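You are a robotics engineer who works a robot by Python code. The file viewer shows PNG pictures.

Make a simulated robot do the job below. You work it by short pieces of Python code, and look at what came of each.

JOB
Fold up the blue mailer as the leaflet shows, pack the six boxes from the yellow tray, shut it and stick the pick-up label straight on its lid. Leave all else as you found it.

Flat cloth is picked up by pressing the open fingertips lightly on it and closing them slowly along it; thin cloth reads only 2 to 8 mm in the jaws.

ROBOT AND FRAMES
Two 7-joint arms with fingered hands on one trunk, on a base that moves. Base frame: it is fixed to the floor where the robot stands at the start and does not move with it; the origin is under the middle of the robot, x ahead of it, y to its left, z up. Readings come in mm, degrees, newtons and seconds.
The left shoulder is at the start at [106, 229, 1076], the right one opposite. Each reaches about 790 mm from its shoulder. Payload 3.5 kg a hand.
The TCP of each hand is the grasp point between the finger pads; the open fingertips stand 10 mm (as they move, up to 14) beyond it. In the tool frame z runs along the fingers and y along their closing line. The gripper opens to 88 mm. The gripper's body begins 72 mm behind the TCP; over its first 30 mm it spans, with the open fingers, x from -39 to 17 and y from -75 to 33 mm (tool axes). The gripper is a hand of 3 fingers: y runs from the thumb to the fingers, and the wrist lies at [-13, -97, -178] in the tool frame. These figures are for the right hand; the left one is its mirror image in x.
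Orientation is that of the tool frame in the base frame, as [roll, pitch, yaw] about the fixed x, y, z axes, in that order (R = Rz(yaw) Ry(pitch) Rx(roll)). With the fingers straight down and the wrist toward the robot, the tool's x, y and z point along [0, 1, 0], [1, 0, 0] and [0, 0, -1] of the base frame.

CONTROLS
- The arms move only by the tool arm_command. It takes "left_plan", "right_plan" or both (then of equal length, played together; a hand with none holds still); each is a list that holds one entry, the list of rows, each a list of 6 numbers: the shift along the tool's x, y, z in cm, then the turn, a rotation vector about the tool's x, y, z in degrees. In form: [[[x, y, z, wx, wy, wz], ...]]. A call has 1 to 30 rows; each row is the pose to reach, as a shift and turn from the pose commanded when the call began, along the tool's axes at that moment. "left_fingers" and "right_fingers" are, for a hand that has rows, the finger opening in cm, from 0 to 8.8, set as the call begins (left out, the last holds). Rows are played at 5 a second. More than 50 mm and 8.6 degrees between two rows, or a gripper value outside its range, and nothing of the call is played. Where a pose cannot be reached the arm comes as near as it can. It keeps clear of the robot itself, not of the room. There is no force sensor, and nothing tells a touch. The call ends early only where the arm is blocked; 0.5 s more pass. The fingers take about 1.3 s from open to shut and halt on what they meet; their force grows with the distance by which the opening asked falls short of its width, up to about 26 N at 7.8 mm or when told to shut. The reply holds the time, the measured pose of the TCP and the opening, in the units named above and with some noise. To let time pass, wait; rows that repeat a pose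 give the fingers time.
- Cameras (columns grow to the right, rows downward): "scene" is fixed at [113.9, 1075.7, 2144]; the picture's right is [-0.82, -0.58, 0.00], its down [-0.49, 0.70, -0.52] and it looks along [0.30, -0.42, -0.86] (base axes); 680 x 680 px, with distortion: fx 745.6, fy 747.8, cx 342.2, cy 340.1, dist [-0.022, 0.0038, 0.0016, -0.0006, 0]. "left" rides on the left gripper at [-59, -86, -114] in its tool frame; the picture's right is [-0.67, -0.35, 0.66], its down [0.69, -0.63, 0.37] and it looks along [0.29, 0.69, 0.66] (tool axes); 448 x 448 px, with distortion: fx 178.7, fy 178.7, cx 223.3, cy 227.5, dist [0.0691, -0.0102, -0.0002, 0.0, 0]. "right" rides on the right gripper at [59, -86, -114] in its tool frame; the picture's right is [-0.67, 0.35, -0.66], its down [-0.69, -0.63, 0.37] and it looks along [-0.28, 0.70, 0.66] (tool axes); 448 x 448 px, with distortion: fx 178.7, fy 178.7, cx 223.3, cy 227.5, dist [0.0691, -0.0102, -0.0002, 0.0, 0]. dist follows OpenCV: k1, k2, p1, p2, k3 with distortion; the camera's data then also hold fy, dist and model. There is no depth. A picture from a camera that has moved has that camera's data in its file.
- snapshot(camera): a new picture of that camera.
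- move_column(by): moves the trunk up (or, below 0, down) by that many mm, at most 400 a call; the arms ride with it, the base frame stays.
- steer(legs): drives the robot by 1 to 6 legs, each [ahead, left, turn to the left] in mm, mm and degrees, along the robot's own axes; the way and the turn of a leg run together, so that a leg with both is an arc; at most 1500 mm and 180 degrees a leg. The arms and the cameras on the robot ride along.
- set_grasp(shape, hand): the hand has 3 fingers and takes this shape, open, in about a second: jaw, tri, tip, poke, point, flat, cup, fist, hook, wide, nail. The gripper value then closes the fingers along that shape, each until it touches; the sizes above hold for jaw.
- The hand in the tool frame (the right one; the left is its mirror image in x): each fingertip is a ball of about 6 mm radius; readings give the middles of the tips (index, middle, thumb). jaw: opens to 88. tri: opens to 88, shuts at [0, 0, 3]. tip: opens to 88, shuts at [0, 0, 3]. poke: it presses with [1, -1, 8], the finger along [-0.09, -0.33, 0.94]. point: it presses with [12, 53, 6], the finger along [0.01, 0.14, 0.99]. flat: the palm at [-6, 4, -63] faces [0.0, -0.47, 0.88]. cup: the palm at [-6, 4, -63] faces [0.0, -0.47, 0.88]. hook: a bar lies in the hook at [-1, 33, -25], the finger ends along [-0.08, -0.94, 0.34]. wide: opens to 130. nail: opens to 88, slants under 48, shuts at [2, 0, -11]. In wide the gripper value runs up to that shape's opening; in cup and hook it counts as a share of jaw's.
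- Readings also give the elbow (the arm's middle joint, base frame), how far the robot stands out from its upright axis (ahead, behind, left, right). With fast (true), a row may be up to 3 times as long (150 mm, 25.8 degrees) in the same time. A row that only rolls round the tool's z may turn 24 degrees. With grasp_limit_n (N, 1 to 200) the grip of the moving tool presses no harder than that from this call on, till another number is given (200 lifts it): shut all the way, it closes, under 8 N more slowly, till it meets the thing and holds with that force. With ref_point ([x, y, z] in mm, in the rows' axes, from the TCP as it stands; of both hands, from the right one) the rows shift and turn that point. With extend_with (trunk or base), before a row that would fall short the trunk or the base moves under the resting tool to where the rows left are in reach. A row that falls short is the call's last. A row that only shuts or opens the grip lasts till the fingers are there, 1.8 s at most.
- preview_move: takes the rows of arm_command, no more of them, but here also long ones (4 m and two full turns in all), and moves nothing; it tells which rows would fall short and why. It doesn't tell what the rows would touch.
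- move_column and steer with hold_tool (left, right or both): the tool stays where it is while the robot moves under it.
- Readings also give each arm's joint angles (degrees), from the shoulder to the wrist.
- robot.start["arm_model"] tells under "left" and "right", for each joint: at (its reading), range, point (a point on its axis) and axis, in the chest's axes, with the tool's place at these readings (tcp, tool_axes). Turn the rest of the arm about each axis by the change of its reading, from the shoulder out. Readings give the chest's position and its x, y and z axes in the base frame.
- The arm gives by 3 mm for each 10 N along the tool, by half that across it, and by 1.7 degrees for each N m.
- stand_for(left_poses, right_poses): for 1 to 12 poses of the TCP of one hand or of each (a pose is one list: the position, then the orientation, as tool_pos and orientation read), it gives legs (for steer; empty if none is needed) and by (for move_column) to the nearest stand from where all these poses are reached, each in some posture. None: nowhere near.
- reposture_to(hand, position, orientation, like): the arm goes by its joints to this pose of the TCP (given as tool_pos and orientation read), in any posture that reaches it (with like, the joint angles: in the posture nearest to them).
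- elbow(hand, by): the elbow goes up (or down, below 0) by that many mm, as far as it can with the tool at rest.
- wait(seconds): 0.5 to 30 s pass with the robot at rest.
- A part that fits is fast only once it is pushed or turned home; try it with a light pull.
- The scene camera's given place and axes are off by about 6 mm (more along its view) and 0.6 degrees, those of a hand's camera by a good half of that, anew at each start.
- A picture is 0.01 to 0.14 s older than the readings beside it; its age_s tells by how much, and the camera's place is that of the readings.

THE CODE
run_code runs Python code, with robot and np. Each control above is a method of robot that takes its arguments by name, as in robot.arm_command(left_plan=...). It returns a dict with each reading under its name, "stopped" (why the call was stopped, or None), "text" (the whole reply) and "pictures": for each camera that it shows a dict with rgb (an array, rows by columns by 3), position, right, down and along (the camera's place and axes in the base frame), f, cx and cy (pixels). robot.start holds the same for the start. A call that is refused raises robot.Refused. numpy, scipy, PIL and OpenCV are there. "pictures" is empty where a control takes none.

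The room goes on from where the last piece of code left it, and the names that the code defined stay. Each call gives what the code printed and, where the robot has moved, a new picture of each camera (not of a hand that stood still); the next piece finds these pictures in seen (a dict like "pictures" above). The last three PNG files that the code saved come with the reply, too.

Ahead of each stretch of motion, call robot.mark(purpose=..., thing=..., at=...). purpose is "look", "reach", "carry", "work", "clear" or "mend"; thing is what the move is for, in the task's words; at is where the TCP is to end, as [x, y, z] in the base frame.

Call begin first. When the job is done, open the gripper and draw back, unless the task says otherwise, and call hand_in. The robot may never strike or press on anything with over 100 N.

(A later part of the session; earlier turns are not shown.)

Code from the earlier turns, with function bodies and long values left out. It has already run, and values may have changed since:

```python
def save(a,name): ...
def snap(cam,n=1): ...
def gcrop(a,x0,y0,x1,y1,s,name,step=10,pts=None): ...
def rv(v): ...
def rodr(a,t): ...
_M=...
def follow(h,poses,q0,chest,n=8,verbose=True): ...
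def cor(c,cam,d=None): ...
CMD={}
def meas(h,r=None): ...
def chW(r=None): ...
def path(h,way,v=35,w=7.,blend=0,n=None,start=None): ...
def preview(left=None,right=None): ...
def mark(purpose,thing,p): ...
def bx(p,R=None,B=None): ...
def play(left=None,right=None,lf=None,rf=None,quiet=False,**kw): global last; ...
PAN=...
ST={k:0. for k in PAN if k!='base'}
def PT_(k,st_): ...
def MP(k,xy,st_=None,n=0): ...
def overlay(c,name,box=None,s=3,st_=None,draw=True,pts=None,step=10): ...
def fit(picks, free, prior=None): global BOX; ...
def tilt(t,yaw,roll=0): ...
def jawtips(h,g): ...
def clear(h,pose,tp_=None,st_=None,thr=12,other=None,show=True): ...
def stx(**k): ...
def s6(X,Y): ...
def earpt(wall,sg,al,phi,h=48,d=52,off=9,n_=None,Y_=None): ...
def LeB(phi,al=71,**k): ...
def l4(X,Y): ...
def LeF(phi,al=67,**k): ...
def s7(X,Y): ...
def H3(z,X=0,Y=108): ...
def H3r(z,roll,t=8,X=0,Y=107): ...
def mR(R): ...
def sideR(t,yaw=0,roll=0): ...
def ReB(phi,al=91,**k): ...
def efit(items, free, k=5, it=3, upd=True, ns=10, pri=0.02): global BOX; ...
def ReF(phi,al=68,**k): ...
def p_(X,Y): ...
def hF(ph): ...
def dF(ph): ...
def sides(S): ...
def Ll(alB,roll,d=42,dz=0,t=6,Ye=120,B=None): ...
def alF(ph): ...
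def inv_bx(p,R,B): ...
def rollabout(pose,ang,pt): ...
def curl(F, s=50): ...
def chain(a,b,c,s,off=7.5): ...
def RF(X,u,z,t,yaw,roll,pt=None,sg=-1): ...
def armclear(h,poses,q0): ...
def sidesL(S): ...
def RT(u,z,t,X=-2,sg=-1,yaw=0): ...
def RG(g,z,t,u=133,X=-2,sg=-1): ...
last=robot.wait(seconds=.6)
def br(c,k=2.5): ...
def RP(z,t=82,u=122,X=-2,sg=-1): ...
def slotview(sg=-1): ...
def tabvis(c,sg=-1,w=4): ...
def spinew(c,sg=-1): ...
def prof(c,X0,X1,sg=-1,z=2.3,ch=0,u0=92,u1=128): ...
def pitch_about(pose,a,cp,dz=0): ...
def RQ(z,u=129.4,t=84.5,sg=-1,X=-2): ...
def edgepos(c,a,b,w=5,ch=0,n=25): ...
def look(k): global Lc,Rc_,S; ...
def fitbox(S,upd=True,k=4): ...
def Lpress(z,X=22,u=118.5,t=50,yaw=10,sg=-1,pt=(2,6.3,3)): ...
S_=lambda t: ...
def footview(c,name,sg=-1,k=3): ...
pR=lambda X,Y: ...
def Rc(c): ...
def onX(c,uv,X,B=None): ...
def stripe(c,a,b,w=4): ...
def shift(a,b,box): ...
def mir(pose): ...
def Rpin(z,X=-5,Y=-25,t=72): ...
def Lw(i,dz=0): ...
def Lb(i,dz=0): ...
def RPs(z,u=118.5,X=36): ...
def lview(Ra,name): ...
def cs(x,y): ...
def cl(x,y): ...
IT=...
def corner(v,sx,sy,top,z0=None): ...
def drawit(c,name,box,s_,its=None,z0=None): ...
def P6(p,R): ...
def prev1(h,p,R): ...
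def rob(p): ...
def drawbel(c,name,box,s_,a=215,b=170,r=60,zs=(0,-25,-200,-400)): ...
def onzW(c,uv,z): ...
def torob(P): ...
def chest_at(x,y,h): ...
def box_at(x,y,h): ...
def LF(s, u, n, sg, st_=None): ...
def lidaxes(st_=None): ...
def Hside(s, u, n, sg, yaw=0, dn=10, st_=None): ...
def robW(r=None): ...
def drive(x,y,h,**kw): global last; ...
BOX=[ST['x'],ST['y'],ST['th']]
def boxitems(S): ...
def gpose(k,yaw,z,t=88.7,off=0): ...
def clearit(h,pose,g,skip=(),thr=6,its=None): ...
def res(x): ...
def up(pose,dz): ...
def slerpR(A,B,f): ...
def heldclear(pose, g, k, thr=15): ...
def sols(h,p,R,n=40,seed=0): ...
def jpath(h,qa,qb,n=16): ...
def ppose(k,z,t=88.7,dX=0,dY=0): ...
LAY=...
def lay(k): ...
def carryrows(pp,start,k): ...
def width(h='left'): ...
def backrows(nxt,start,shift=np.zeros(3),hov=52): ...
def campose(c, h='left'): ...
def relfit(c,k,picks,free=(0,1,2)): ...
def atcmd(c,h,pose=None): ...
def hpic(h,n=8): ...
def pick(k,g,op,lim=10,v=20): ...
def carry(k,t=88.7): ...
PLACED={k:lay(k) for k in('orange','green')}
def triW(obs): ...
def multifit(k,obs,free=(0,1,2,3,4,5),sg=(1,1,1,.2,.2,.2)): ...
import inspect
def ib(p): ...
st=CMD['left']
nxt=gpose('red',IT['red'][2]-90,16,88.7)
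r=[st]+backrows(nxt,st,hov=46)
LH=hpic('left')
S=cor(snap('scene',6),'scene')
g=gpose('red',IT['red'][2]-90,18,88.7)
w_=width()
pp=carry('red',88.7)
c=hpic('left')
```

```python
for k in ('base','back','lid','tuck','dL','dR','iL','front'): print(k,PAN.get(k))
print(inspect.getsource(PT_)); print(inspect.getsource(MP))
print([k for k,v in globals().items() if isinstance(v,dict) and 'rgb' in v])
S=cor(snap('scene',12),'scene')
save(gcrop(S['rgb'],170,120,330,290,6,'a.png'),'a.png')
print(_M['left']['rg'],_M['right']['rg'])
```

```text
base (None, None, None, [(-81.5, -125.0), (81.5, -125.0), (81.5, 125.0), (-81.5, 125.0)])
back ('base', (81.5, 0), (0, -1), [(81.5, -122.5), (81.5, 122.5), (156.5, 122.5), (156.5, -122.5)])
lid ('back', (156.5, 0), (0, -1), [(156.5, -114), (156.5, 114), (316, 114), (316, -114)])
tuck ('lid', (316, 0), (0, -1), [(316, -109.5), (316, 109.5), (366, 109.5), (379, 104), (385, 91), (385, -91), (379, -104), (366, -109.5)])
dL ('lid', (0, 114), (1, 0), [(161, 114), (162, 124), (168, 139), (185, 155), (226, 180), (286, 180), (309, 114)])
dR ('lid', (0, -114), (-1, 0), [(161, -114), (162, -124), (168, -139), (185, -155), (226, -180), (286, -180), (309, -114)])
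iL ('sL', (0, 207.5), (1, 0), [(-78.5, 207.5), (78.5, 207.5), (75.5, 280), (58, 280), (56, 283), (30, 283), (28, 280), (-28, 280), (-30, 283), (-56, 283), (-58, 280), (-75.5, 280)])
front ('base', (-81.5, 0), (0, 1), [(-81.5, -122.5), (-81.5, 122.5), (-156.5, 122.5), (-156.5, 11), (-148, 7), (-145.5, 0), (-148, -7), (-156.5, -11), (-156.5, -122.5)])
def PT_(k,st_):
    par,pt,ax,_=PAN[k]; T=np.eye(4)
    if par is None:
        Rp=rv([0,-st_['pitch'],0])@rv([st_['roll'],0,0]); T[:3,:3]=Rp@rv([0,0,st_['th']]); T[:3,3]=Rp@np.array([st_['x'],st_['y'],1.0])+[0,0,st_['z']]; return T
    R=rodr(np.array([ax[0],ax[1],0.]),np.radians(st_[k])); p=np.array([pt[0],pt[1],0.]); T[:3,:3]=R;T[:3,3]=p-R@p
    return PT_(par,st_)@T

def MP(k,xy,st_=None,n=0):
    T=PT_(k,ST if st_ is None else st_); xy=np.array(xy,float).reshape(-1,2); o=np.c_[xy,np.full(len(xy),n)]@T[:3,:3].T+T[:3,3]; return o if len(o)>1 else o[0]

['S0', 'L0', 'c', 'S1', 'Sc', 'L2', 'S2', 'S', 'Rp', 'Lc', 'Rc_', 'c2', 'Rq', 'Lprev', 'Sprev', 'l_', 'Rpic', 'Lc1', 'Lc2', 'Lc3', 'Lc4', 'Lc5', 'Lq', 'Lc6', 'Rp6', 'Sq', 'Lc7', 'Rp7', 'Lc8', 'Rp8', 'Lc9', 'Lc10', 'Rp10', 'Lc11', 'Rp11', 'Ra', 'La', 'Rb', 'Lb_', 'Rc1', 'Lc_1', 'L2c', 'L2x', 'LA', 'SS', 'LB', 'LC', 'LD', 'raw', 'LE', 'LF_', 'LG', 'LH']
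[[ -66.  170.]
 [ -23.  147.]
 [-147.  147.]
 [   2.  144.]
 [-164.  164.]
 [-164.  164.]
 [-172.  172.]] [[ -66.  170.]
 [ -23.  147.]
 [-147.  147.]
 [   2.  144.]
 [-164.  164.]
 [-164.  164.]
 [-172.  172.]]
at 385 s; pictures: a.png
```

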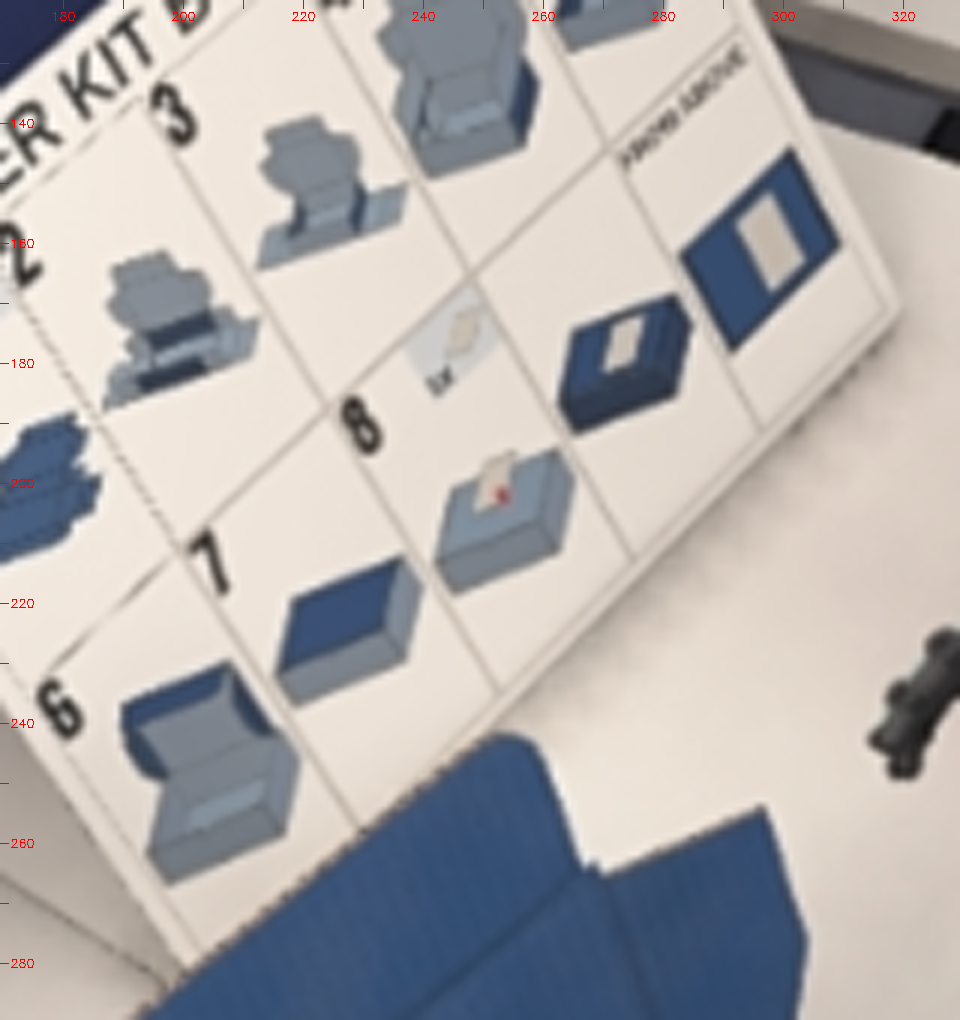

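```python
def qnow(h): return np.array(last[h+'_joints'] if h+'_joints' in last else last[[k for k in last if h in k and 'joint' in k][0]],float)
print([k for k in last])
ch=chW()
def byTip(h,P,R,g,which):
    t=jawtips(h,g); o=t[2] if which=='thb' else (t[0]+t[1])/2
    return np.array(P)-R@o,R
def tuckpt(phi,r,u,st_=None,off=8.8):
    f=np.radians(phi); return LF(159.5+r*np.cos(f)+off*np.sin(f),u,-r*np.sin(f)+off*np.cos(f),1,st_)
def flappt(phi,r,s,sg,st_=None,off=8.8):
    f=np.radians(phi); return LF(s,114+r*np.cos(f)+off*np.sin(f),-r*np.sin(f)+off*np.cos(f),sg,st_)
def Rside(sg,yaw,dn,st_=None): return Hside(0,0,0,sg,yaw,dn,st_)[1]
Rt=tilt(72,BOX[2]-8)
P=[('now',*CMD['left']),('up',*up(CMD['left'],90)),('over',*byTip('left',tuckpt(0,84,35,off=0),Rt,57,'f'))]
P+=[('t%d'%a,*byTip('left',tuckpt(a,48,35),Rt,57,'f')) for a in(0,45,90,125)]
P+=[('mid',*byTip('left',LF(230,170,-50,1),Rside(1,5,60),88,'thb'))]
P+=[('f%d'%a,*byTip('left',flappt(a,48,108,1),Rside(1,y_,20),88,'thb')) for a,y_ in((0,10),(45,5),(97,-5),(145,0))]
for al in (90,65,40):
    s_=stx(lid=95-al); P+=[('a%d'%al,*byTip('left',flappt(97,50,112,1,s_),Rside(1,-11,20,s_),48,'thb'))]
o=follow('left',P,qnow('left'),ch)
P=[('now',*CMD['right']),('hold',*Hside(130,106,0,-1,8,30))]
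P+=[('f%d'%a,*byTip('right',flappt(a,48,108,-1),Rside(-1,y_,20),88,'thb')) for a,y_ in((0,10),(45,5),(97,-5))]
for al in (90,65,40):
    s_=stx(lid=95-al); P+=[('a%d'%al,*byTip('right',flappt(97,50,112,-1,s_),Rside(-1,-11,20,s_),48,'thb'))]
o=follow('right',P,qnow('right'),ch)
```

```text
['stopped', 'text', 'time', 'left_tool_pos', 'left_orientation', 'left_finger_gap', 'left_shape', 'left_fingertips', 'left_joint angles', 'left_elbow', 'right_tool_pos', 'right_orientation', 'right_finger_gap', 'right_shape', 'right_fingertips', 'right_joint angles', 'right_elbow', "left joints allow a turn about the tool's z of", 'trunk travel left (down, up)', 'robot x, y, heading', 'stands out', 'chest position', 'chest axes', 'pictures']
  now      [ 102.   34.  -81.  103.   85. -107.  136.] err 0.0 0.0 [229. 258. 260.]
  up       [122.  39. -89. 103. 100. -99. 132.] err 0.0 0.0 [211. 261. 365.]
  over     [ 120.   49.  -69.   95.   91. -102.  104.] err 0.0 0.0 [220. 316. 377.]
  t0       [ 116.   49.  -69.   99.   87. -102.  107.] err 0.0 0.0 [228. 318. 356.]
  t45      [ 121.   52.  -74.  107.   91. -104.  116.] err 0.0 0.0 [220. 327. 379.]
  t90      [ 122.   52.  -77.  114.   91. -105.  124.] err 0.0 0.0 [219. 330. 382.]
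  t125     [ 118.   52.  -78.  117.   88. -106.  127.] err 0.0 0.0 [226. 328. 366.]
  mid      [ 104.   65.  -50.   79.  122. -102.   98.] err 0.0 0.0 [234. 409. 329.]
  f0       [ 59.  64. -28.  97.  89. -49. 101.] err 0.0 0.0 [208. 484. 172.]
  f45      [ 56.  64. -24. 103.  92. -51. 100.] err 0.0 0.0 [202. 493. 164.]
  f97      [ 58.  57. -22. 101. 100. -56.  91.] err 0.0 0.0 [209. 459. 143.]
  f145     [ 62.  52. -27. 101.  86. -56. 103.] err 0.0 0.0 [216. 431. 141.]
  a90      [ 50.  58. -18. 112.  97. -48.  79.] err 0.0 0.0 [190. 487. 128.]
  a65      [ 36.  57. -15. 125.  75. -30.  62.] err 0.0 0.0 [150. 519.  90.]
  a40      [ 27.  60. -24. 127.  54.   1.  39.] err 0.0 0.0 [124. 548.  87.]
  now      [ 53.  42.   8.  84. 110. -89.  79.] err 0.0 0.0 [-173. -297.   90.]
  hold     [ 71.  45. -20.  87. 102. -82.  90.] err 0.0 0.0 [-115. -301.  160.]
  f0       [ 67.  35.  -3.  69.  99. -82.  72.] err 0.0 0.0 [-100. -273.  123.]
  f45      [ 64.  35.  -1.  76. 104. -88.  76.] err 0.0 0.0 [-112. -274.  109.]
  f97      [ 65.  31.  -1.  76. 110. -94.  75.] err 0.0 0.0 [ -96. -258.  105.]
  a90      [ 57.  31.   3.  89. 115. -91.  64.] err 0.0 0.0 [-127. -257.   72.]
  a65      [ 43.  27.   8. 104. 113. -79.  36.] err 0.0 0.0 [-179. -232.   17.]
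  a40      [ 33.  15.  14. 107. 121. -80.   2.] err 0.0 0.0 [-206. -170.  -29.]
at 385 s; pictures: none, as the robot has not moved
```

```python
def qnow(h): return np.array(last[h+'_joint angles'],float)
efit(boxitems(S)[:3]+[boxitems(S)[4]]+boxitems(S)[5:7],['x','y','th','lid'],k=4,upd=False)
Rr=hpic('right'); overlay(Rr,'a.png',s=2)
hold=Hside(130,106,0,-1,8,30)
rR=path('right',[Hside(128,190,-6,-1,8,26),hold],v=22,blend=20)
for b in rR: clear('right',b,50)
print('shut'); clear('right',hold,3)
st=CMD['left']
Rt=tilt(74,BOX[2]-8)
over=byTip('left',tuckpt(0,85,35,off=0),Rt,57,'f'); t0=byTip('left',tuckpt(0,50,35,off=14),Rt,57,'f')
way=[up(st,30),(bx([24,5,150]),slerpR(st[1],Rt,.3)),(byTip('left',tuckpt(0,84,35,off=-32),Rt,57,'f')),byTip('left',tuckpt(0,84,35,off=15),Rt,57,'f'),t0]
rL=[st]+path('left',way,v=36,blend=14)
for b in rL: print(ib(b[0]).round(),end=''); clear('left',b,57,other=('right',hold,jawtips('right',50)))
preview(left=rL); preview(right=rR)
```

```text
{'x': np.float64(191.7), 'y': np.float64(-37.8), 'th': np.float64(-19.0), 'lid': np.float64(-8.9)} res [-0.3 -0.  -0.2  0.3 -0.  -0.1]
    
    
    
    
    
    
    
    palm-dR 11
shut
    midT-lid -0, thbT-lid -0, idxT-lid 1, midT-dR 2, mid-lid 2, mid-dR 2, thb-lid 3, idx-lid 4, thb-dR 6, thbT-dR 6, idx-dR 7, idxT-dR 8, palm-dR 11
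[28. -4. 41.]    idx-back 7, idx-lid 7, mid-back 9, mid-lid 9
[28. -4. 58.]    idx-lid 9, idx-back 9, mid-back 10, mid-lid 10
[27. -2. 89.]    
[ 26.   2. 123.]    
[ 26.   6. 156.]    
[ 37.  13. 188.]    
[ 49.  19. 219.]    
[ 60.  25. 251.]    
[ 71.  32. 282.]    
[ 86.  38. 311.]    
[119.  38. 304.]    idxT-tuck 9, midT-tuck 10
[122.  38. 280.]    idx-tuck 4, idxT-tuck 6, mid-tuck 6, midT-tuck 8
[118.  38. 269.]    idx-tuck 1, mid-tuck 2, idxT-tuck 6, midT-tuck 7
every row is in reach
every row is in reach
at 385 s; pictures: scene, a.png
```

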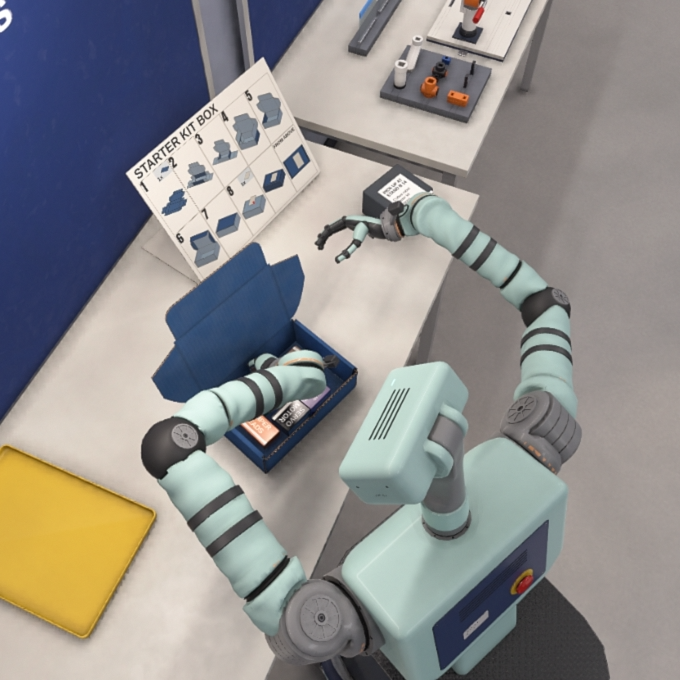

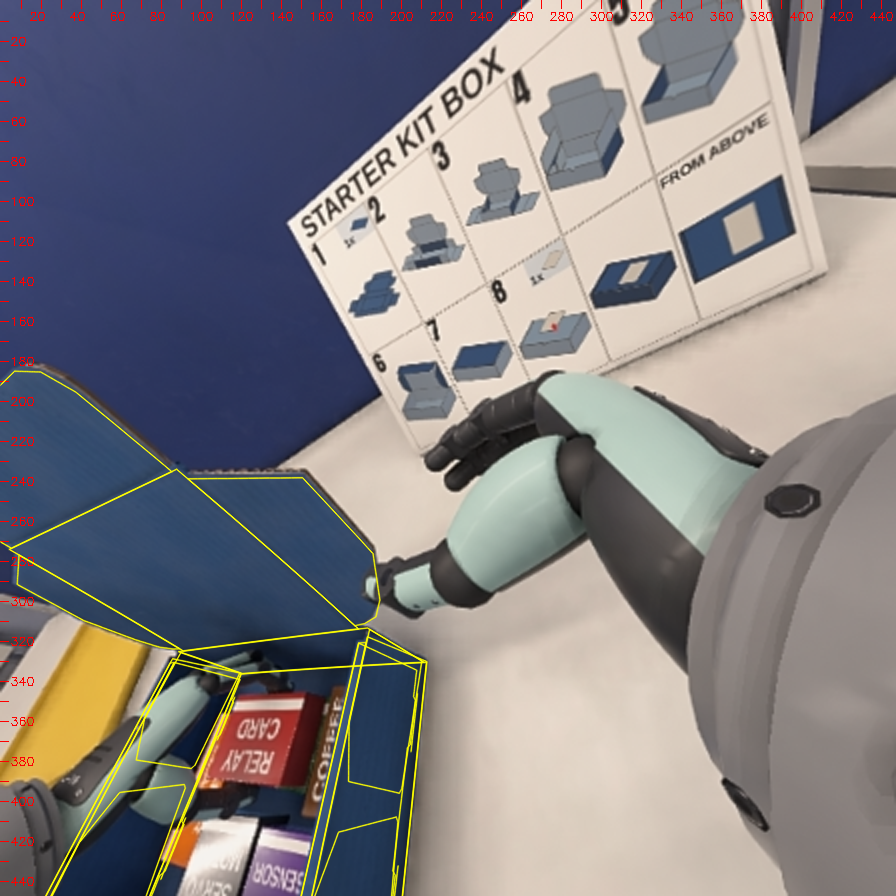

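```python
pre=byTip('left',tuckpt(0,88,35,off=-8),Rt,57,'f')
way=[up(st,30),(bx([24,5,150]),slerpR(st[1],Rt,.3)),byTip('left',tuckpt(0,80,35,off=-36),Rt,57,'f'),pre]
rL=[st]+path('left',way,v=36,blend=14)
hold=Hside(131,106,1,-1,8,30)
rR=[CMD['right']]*2+path('right',[Hside(128,190,-5,-1,8,26),hold],n=len(rL)-2,blend=20)
for a,b in zip(rL,rR): print(ib(a[0]).round(),clear('left',a,57,other=('right',b,jawtips('right',50)),show=False))
assert 'every row' in preview(left=rL,right=rR)
mark('clear','red box in the mailer',rL[3][0])
play(left=rL[:3],lf=57,quiet=True)
mark('reach',"tuck of the mailer's lid",pre[0])
rR=path('right',[Hside(128,190,-5,-1,8,26),hold],n=len(rL)-3,blend=20)
play(left=rL[3:],right=rR)
Lp=hpic('left'); overlay(Lp,'a.png',s=2); Rr=hpic('right'); overlay(Rr,'b.png',s=2)
```

```text
[28. -4. 41.] idx-back 7, idx-lid 7, mid-back 9, mid-lid 9
[28. -4. 59.] idx-back 9, idx-lid 9, mid-back 10, mid-lid 10
[27. -2. 92.] 
[ 25.   2. 127.] 
[ 28.   8. 162.] 
[ 39.  14. 196.] 
[ 50.  21. 229.] 
[ 62.  28. 263.] 
[ 73.  35. 296.] 
[ 94.  38. 311.] 
[106.  38. 311.] 
every row is in reach
t 390.6 rows 8
left W[304.  -37.9 309.3] gap 55.9 q[136  52 -90  95  98 -87 103] dev [-0.  -0.4 -1.7] rot [ 0.1  0.2 -0. ]
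    tipsW [[331.7, -57.4, 316.4], [338.1, -44.5, 315.2], [273.3, -22.7, 297.9]] tool [[-4.7, 34.2, 2.2], [9.7, 33.7, 3.4], [-0.4, -36.0, 1.6]]
right W[ 269.7 -181.9  200.5] gap 50.3 q[ 76  55 -35  87 108 -67  86] dev [-1.2 -3.6 -2.1] rot [ 0.1 -0.2 -0.3]
    tipsW [[299.2, -191.8, 195.5], [293.4, -196.8, 184.5], [243.1, -165.1, 206.5]] tool [[4.7, 31.0, 2.8], [-8.7, 30.9, 2.7], [0.0, -31.9, 3.1]]
at 391 s; pictures: scene, right, left, a.png, b.png
```

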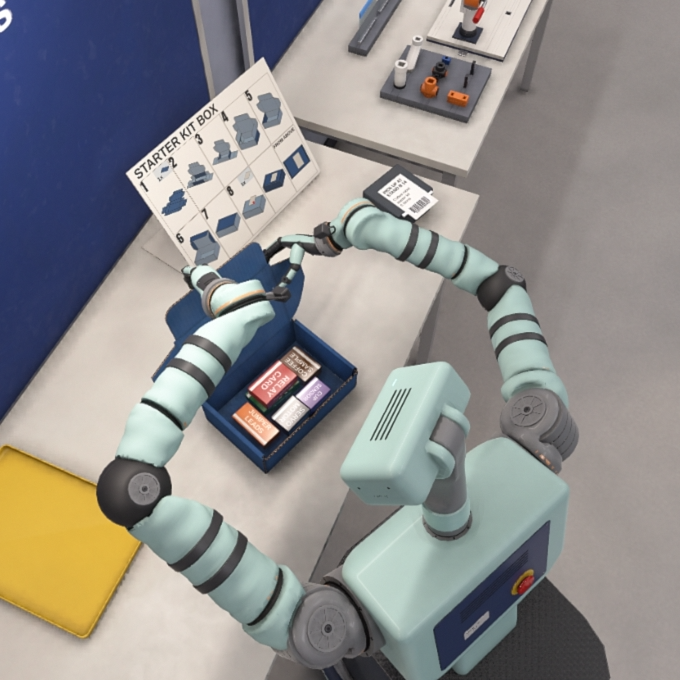

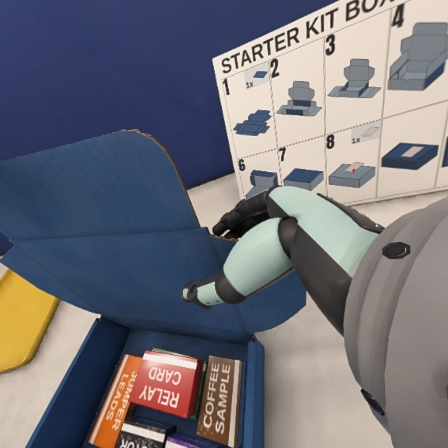

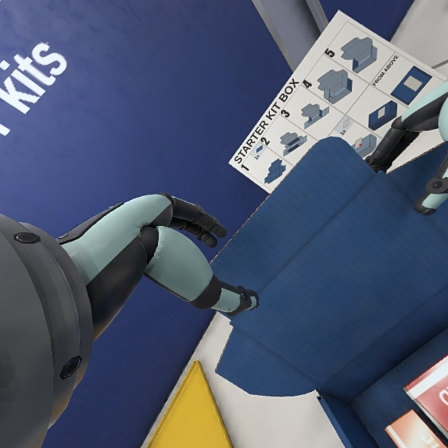

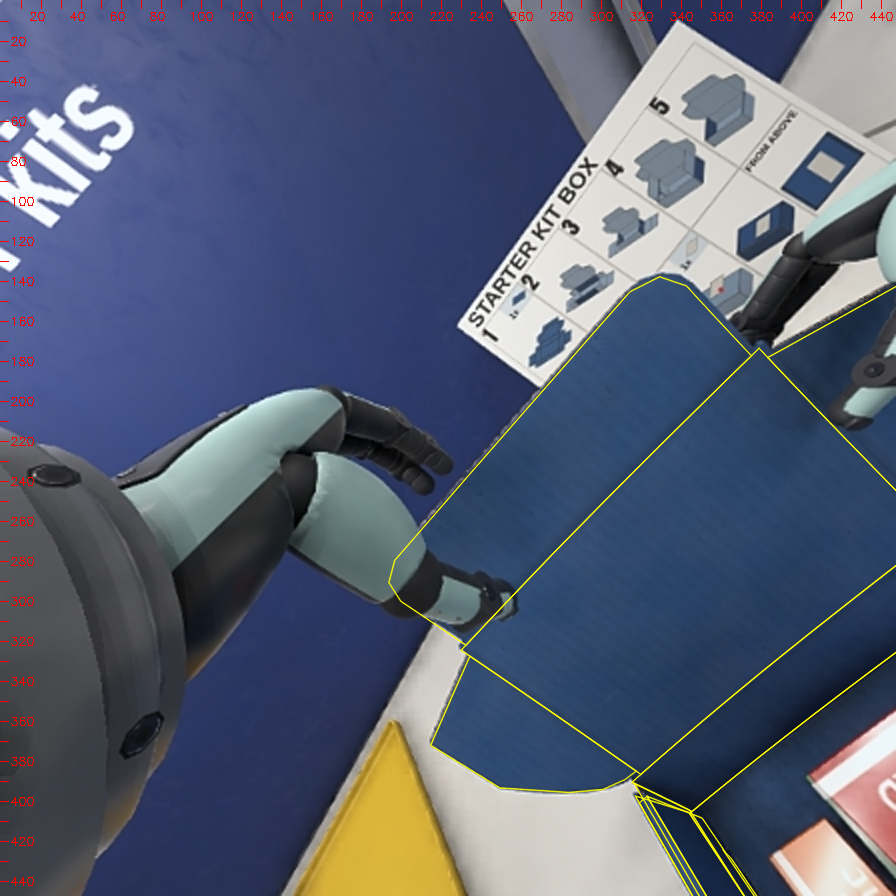

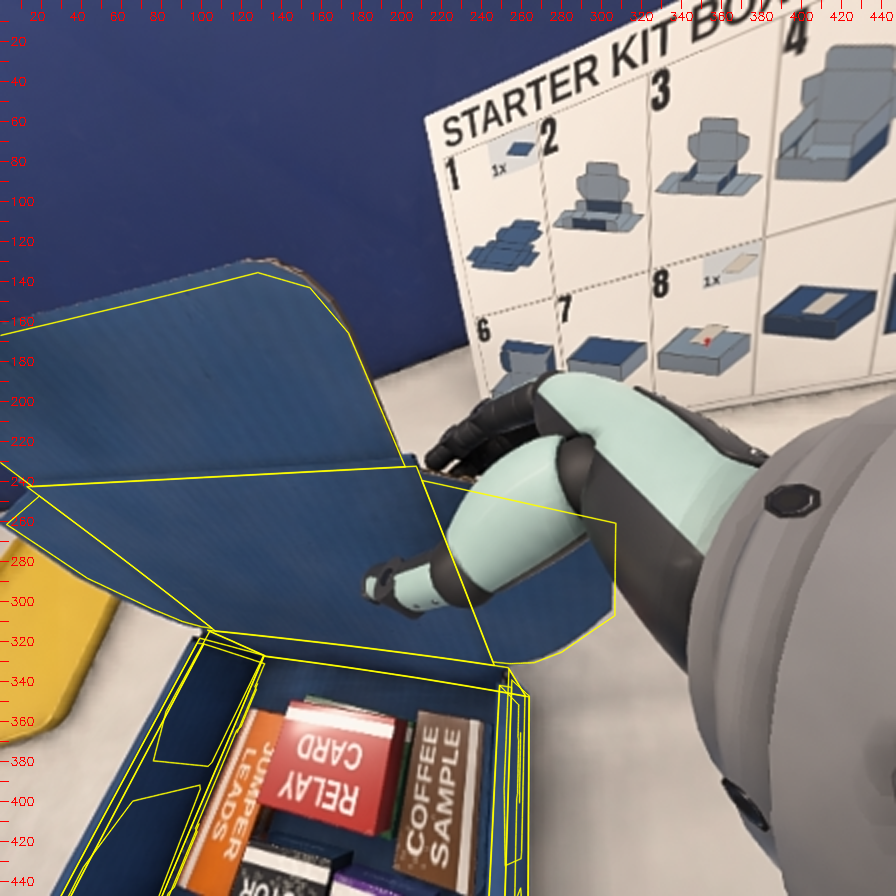

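```python
way=[byTip('left',tuckpt(0,84,35,off=16),Rt,57,'f'),byTip('left',tuckpt(0,54,35,off=15),Rt,57,'f')]+[byTip('left',tuckpt(a,r_,35),Rt,57,'f') for a,r_ in((15,51),(30,50),(45,49),(60,48),(75,48),(90,48),(105,48),(116,48),(126,48))]
rL=path('left',way,v=15,blend=5)
print(len(rL))
for b in rL[-4:]: print(ib(b[0]).round(),clear('left',b,57,st_=stx(tuck=126),other=('right',CMD['right'],jawtips('right',3)),show=False))
assert 'every row' in preview(left=rL)
mark('work',"tuck of the mailer's lid",rL[-1][0])
play(left=rL,right=[CMD['right']],rf=1.5,grasp_limit_n=8)
Lp=hpic('left'); overlay(Lp,'a.png',s=2,st_=stx(tuck=126)); Rr=hpic('right'); overlay(Rr,'b.png',s=2,st_=stx(tuck=126))
```

```text
13
[ 49.  38. 244.] 
[ 45.  38. 231.] 
[ 44.  38. 219.] midT-tuck 6, idxT-tuck 7, mid-tuck 10, idx-tuck 10
[ 45.  38. 214.] midT-tuck 1, idxT-tuck 2, mid-tuck 5, idx-tuck 6
every row is in reach
t 393.7 rows 13
left W[243.4 -15.7 225.2] gap 57.9 q[135  52 -96 115  89 -89 126] dev [-2.4  1.9 11.2] rot [-0.1 -0.9  0. ]
    tipsW [[274.9, -35.9, 233.1], [277.4, -22.1, 231.7], [213.0, -0.6, 213.2]] tool [[-3.7, 37.9, 3.2], [9.7, 33.7, 3.4], [-0.4, -36.0, 1.6]]
right W[ 271.  -180.5  198.4] gap 2.5 q[ 76  55 -35  86 107 -67  85] dev [ 0.1 -2.2 -4.2] rot [ 0.  -0.1 -0.4]
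    tipsW [[271.0, -176.9, 201.5], [272.1, -182.4, 186.7], [259.7, -174.3, 199.2]] tool [[3.9, -2.4, 1.3], [-9.8, 4.6, 4.8], [-1.8, -12.7, 1.4]]
at 394 s; pictures: scene, right, left, a.png, b.png
```

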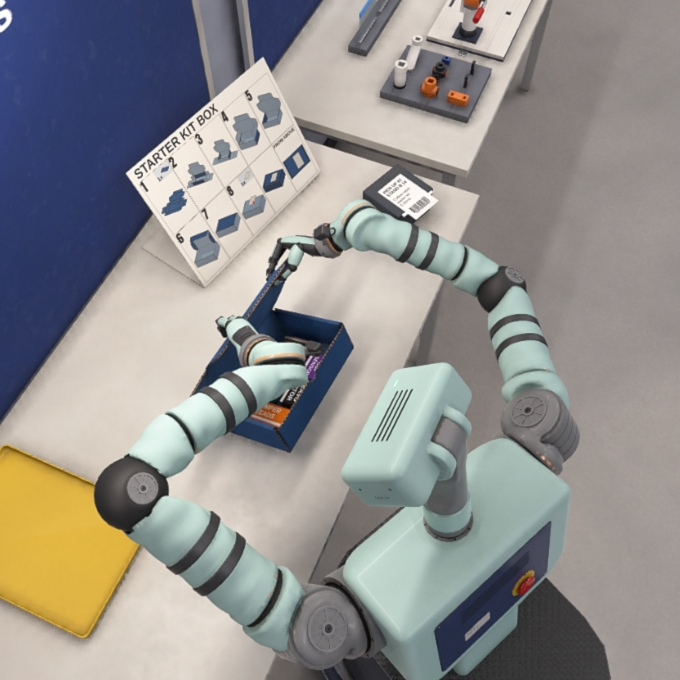

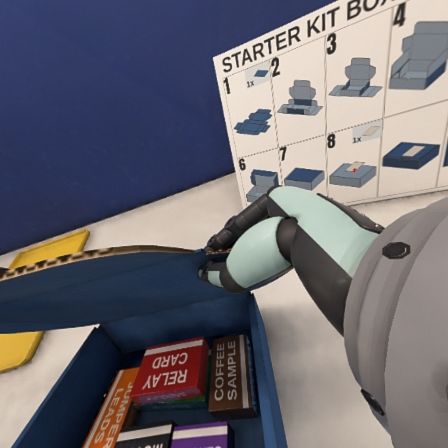

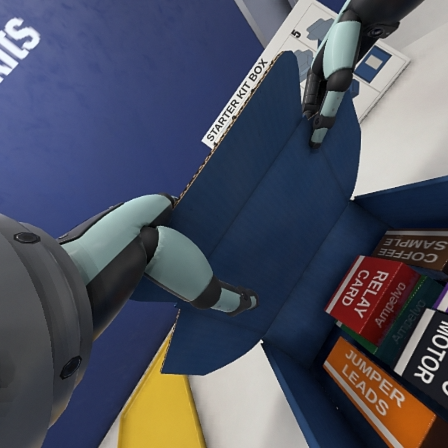

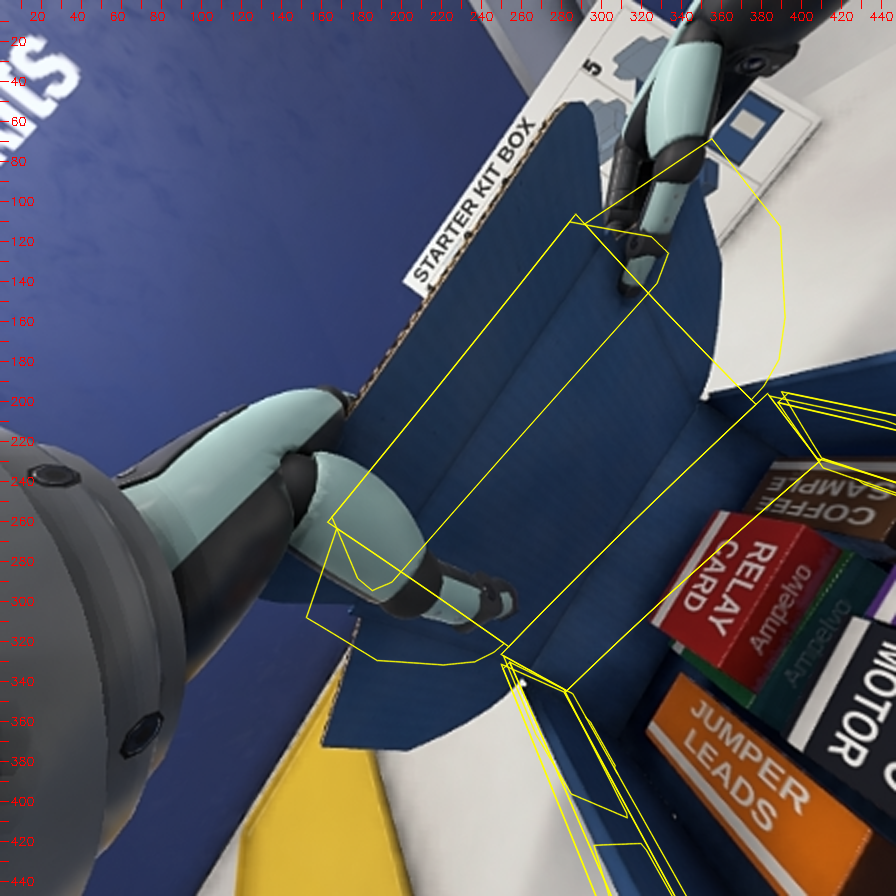

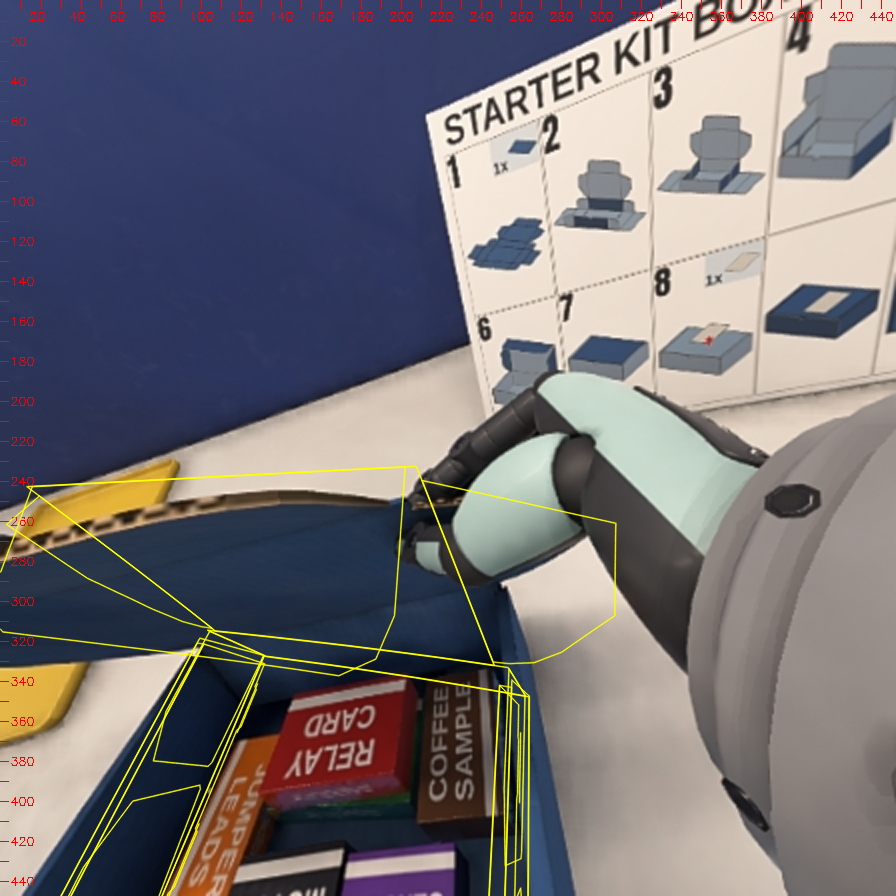

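```python
S=cor(snap('scene',8),'scene')
Lp=cor(snap('left',6),'left'); Rr=cor(snap('right',6),'right')
save(gcrop(S['rgb'],170,240,380,470,4.5,'a.png'),'a.png')
save(gcrop(br(Lp['rgb']) if False else Lp['rgb'],140,20,448,448,2.6,'b.png'),'b.png')
save(gcrop(Rr['rgb'],0,200,330,448,3,'c.png'),'c.png')
```

```text
at 394 s; pictures: a.png, b.png, c.png
```

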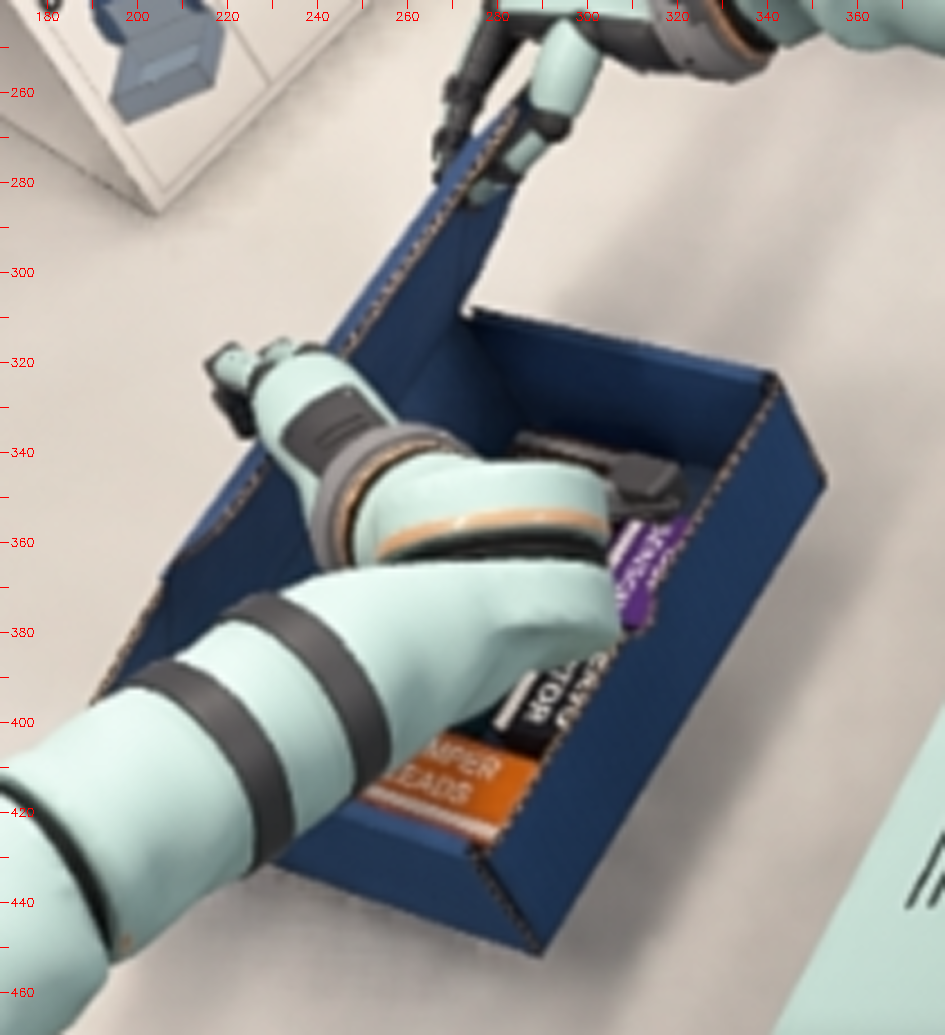

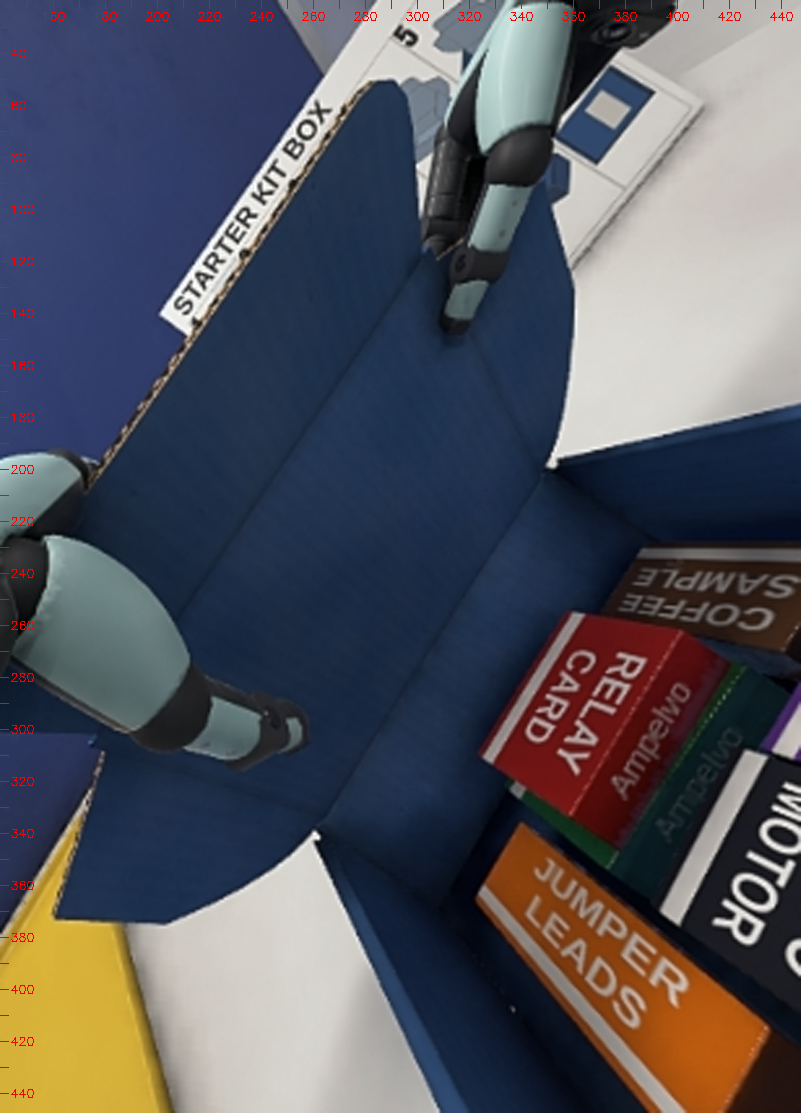

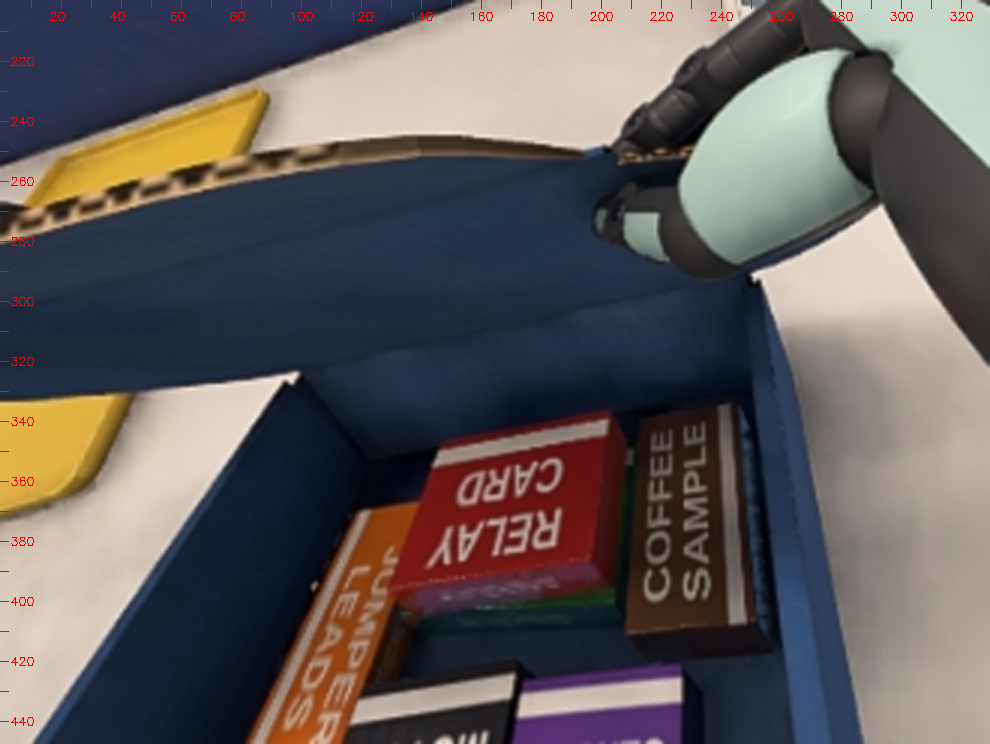

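```python
ST_before=dict(ST)
pk=[(S,'base',(-81.5,125),(289.5,452)),(S,'base',(-81.5,-125),(353,347)),(S,'front',(-156.5,122.5),(276,428.5)),(S,'front',(-156.5,-122.5),(341.5,323)),(S,'lid',(156.5,-118),(273,309)),(S,'lid',(316,114),(205.5,368)),
(Lp,'lid',(156.5,-114),(350,200)),(Lp,'lid',(156.5,114),(261,340)),(Lp,'lid',(316,114),(175,305)),(Lp,'lid',(316,-114),(303,114)),(Lp,'dL',(286,180),(161,372)),(Lp,'dL',(226,180),(204,374)),(Lp,'tuck',(385,-91),(282,51)),(Lp,'dR',(226,-180),(360,131)),
(Rr,'lid',(316,-114),(202,250)),(Rr,'lid',(156.5,-114),(250,293)),(Rr,'lid',(156.5,114),(99,325))]
fit(pk,['x','y','z','th','pitch','roll','lid','tuck','back','dL','dR'])
for c_ in [(81.5,125),(81.5,-125),(-81.5,125),(-81.5,-125)]: print(c_,MP('base',c_).round(1),MP('base',c_,ST_before).round(1))
for nm,k,c_ in [('hinge','lid',(156.5,0)),('crease','lid',(316,0)),('tip','tuck',(385,0)),('tip40','tuck',(385,40))]: print(nm,MP(k,c_).round(1))
clear('left',meas('left')); clear('right',meas('right'))
overlay(S,'a.png',(170,240,380,470),4); overlay(Lp,'b.png',s=2)
```

```text
{'x': 202.0, 'y': -65.3, 'z': 98.8, 'th': -4.6, 'pitch': -20.8, 'roll': 1.2, 'lid': 28.3, 'tuck': 25.0, 'back': 90.9, 'dL': 1.2, 'dR': -1.4} res [[-0.4, -2.1], [-0.9, -1.3], [1.3, -0.2], [0.9, 0.5], [-0.0, 0.4], [1.9, -1.4], [-1.3, 3.2], [4.7, -6.0], [-0.4, -0.8], [-0.5, 0.1], [-0.7, -0.4], [0.4, 0.5], [0.0, 0.3], [-0.1, -0.6], [-0.6, 1.4], [-4.2, 1.9], [6.4, 0.2]]
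(81.5, 125) [274.8  52.8  -3.4] [308.9  53.    1. ]
(81.5, -125) [ 254.4 -196.3   -1.1] [ 227.5 -183.4    1. ]
(-81.5, 125) [123.   65.8  54.6] [154.8 106.    1. ]
(-81.5, -125) [ 102.6 -183.4   56.8] [  73.4 -130.3    1. ]
hinge [290.2 -73.2  68.2]
crease [267.2 -69.9 226. ]
tip [229.5 -66.3 283.7]
tip40 [232.8 -26.4 283.3]
    idxT-tuck 1, midT-tuck 1, midT-lid 2, idxT-lid 2, palm-tuck 2, idx-tuck 3, mid-tuck 4, mid-lid 5, idx-lid 6
    thbT-lid -5, thb-lid -2, midT-lid 1, midT-dR 1, idxT-lid 1, thb-dR 2, mid-dR 2, mid-lid 2, idx-lid 4, thbT-dR 4, idx-dR 5, idxT-dR 5, palm-dR 10, thb-tuck 11
at 394 s; pictures: a.png, b.png
```

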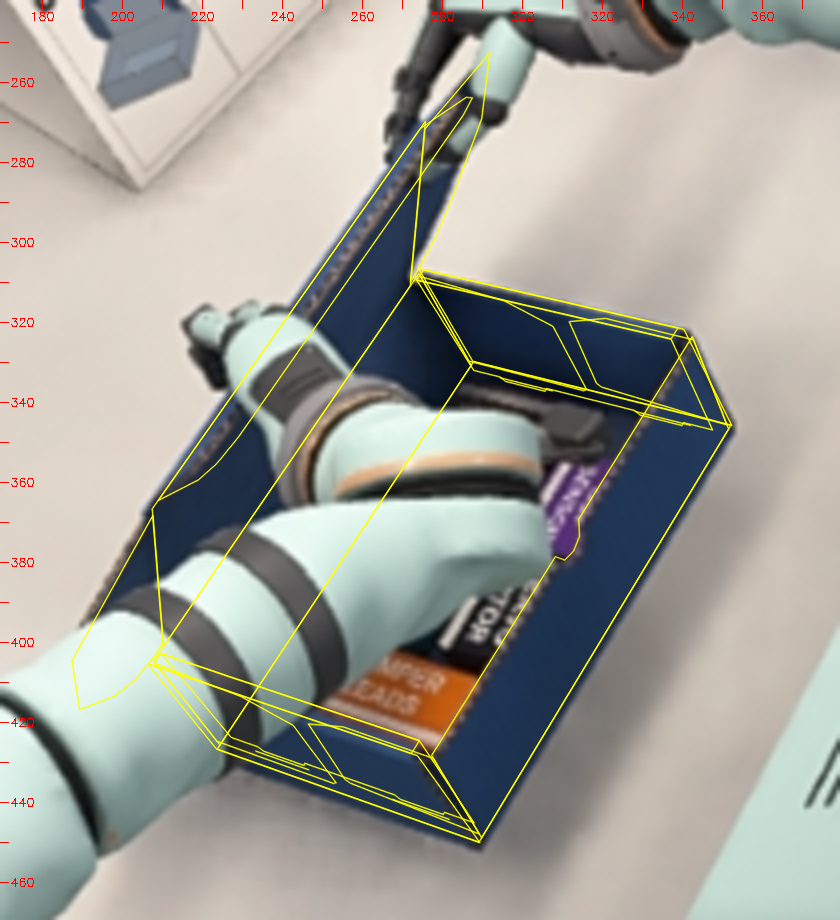

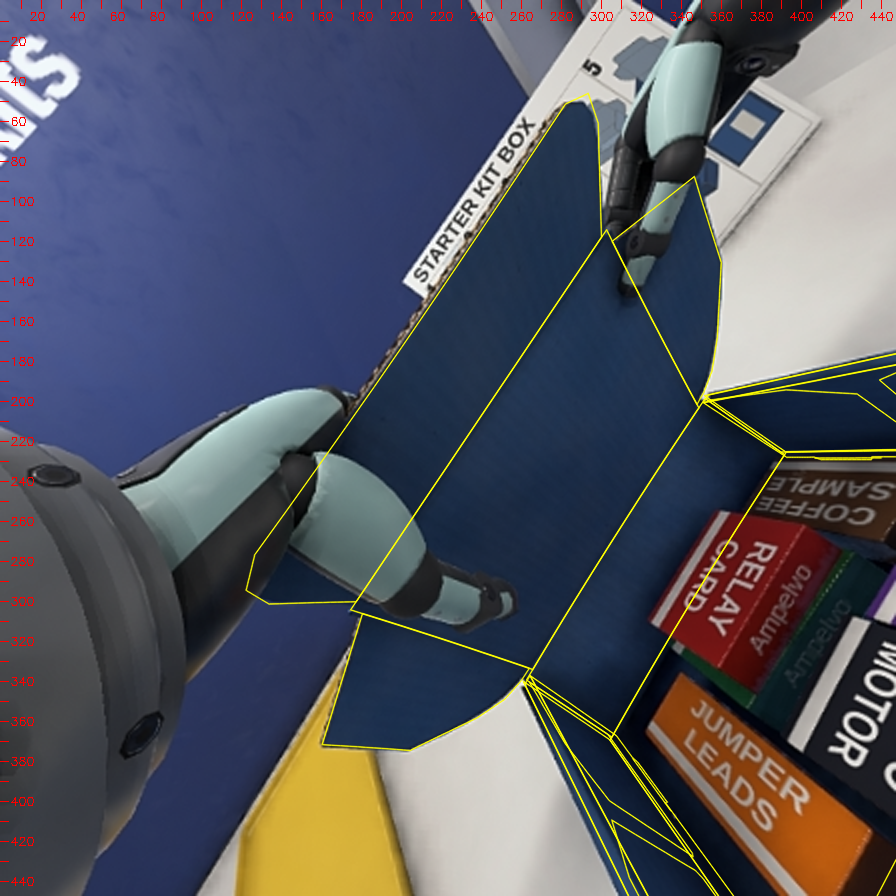

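```python
ST_tip=dict(ST)
P1=MP('base',(81.5,125)); P2=MP('base',(81.5,-125)); P1[2]=P2[2]=0; axp=(P1-P2)/np.linalg.norm(P1-P2); pm=(P1+P2)/2
th_=np.degrees(np.arctan2(axp[1],axp[0]))-90; cen=pm-81.5*np.array([np.cos(np.radians(th_)),np.sin(np.radians(th_)),0]); print(th_,cen)
FL=dict(ST_before); FL.update(x=cen[0],y=cen[1],th=th_,back=90,tuck=25)
def Tlid(p,lam):
    s_=dict(FL); s_['lid']=lam; Rp_=rodr(axp,np.radians(p)); T=np.eye(4); T[:3,:3]=Rp_; T[:3,3]=pm-Rp_@pm; return T@PT_('lid',s_)
T0=Tlid(21,29); print((T0@[316,0,0,1])[:3],MP('lid',(316,0)),(T0@[156.5,0,0,1])[:3],MP('lid',(156.5,0)))
def ride(pose,T): D=T@np.linalg.inv(T0); return D[:3,:3]@pose[0]+D[:3,3],D[:3,:3]@pose[1]
L0_=CMD['left']; R0_=CMD['right']
rL=[];rR=[]
for d in (4,9,14): rL.append((L0_[0]-d*L0_[1][:,2],L0_[1])); rR.append((R0_[0]-[0,0,0],R0_[1]))
for f in (.06,.16,.28,.41,.54,.66,.77,.87,.95,1):
    T=Tlid(21-22*f,29-9*f); a=ride((L0_[0]-(14+20*min(1,f*1.6))*L0_[1][:,2],L0_[1]),T); rL.append(a); rR.append(ride(R0_,T))
print(rL[-1][0],rR[-1][0])
preview(left=rL,right=rR)
s_=dict(FL); s_['lid']=21; clear('left',rL[-1],57,st_=s_,other=('right',rR[-1],jawtips('right',3))); clear('right',rR[-1],3,st_=s_)
```

```text
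-4.688458806726487 [183.37 -65.1    0.  ]
[269.61 -72.18 228.9 ] [267.23 -69.92 226.03] [291.74 -73.99  70.95] [290.16 -73.22  68.22]
[171.15  -7.87 233.9 ] [ 213.29 -173.56  201.44]
every row is in reach
    idxT-tuck -1, idx-tuck 2, midT-tuck 3, mid-tuck 6
    thbT-lid -6, thb-lid -4, midT-lid 0, midT-dR 1, mid-lid 2, mid-dR 2, thb-dR 4, thbT-dR 7, idxT-lid 7, thb-tuck 8, idx-lid 9, idx-dR 10, idxT-dR 10
at 394 s; pictures: scene
```

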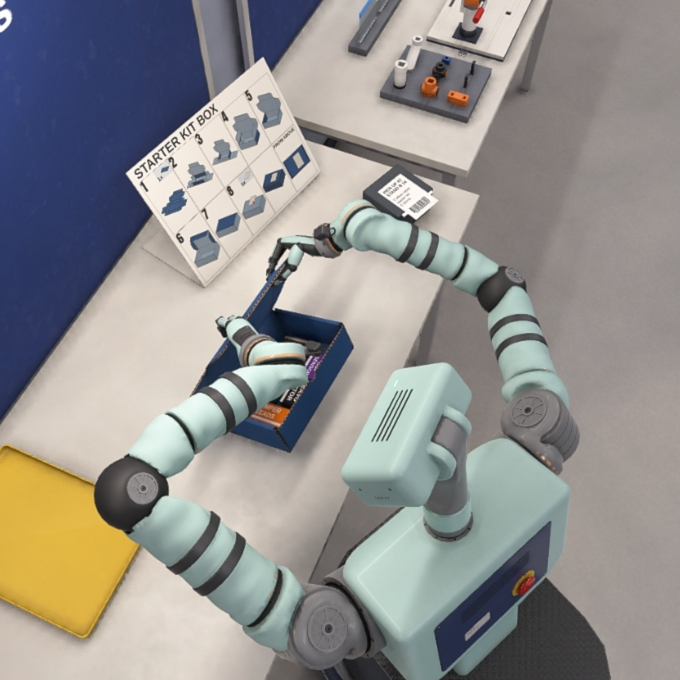

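```python
mark('mend','tipped blue mailer',rR[-1][0])
play(left=rL,right=rR,rf=0,grasp_limit_n=16)
ST.update(FL); ST['lid']=21
S=cor(snap('scene',6),'scene'); Lp=cor(snap('left',6),'left'); Rr=cor(snap('right',6),'right')
overlay(S,'a.png',(170,240,400,490),4); overlay(Lp,'b.png',s=2); overlay(Rr,'c.png',s=2)
```

```text
t 397.1 rows 13
left W[170.8  -8.1 233.4] gap 56.9 q[ 147   44 -101  128   94 -104  150] dev [-0.4 -0.3 -0.6] rot [ 0.   0.3 -0. ]
    tipsW [[196.6, -28.5, 246.2], [202.7, -14.5, 246.8], [143.5, 6.8, 215.2]] tool [[-5.6, 34.8, 3.2], [9.7, 33.7, 3.4], [-0.4, -36.0, 1.6]]
right W[ 213.6 -176.   201.7] gap 0.0 q[ 60  63 -25 106  98 -52  82] dev [ 0.3 -2.5  0.2] rot [-0.3 -0.3  0. ]
    tipsW [[211.6, -173.4, 204.4], [215.7, -177.6, 190.6], [202.2, -169.5, 198.5]] tool [[3.0, -3.1, 0.1], [-10.0, 2.8, 4.6], [-2.8, -13.1, 2.3]]
at 397 s; pictures: scene, right, left, a.png, b.png, c.png
```

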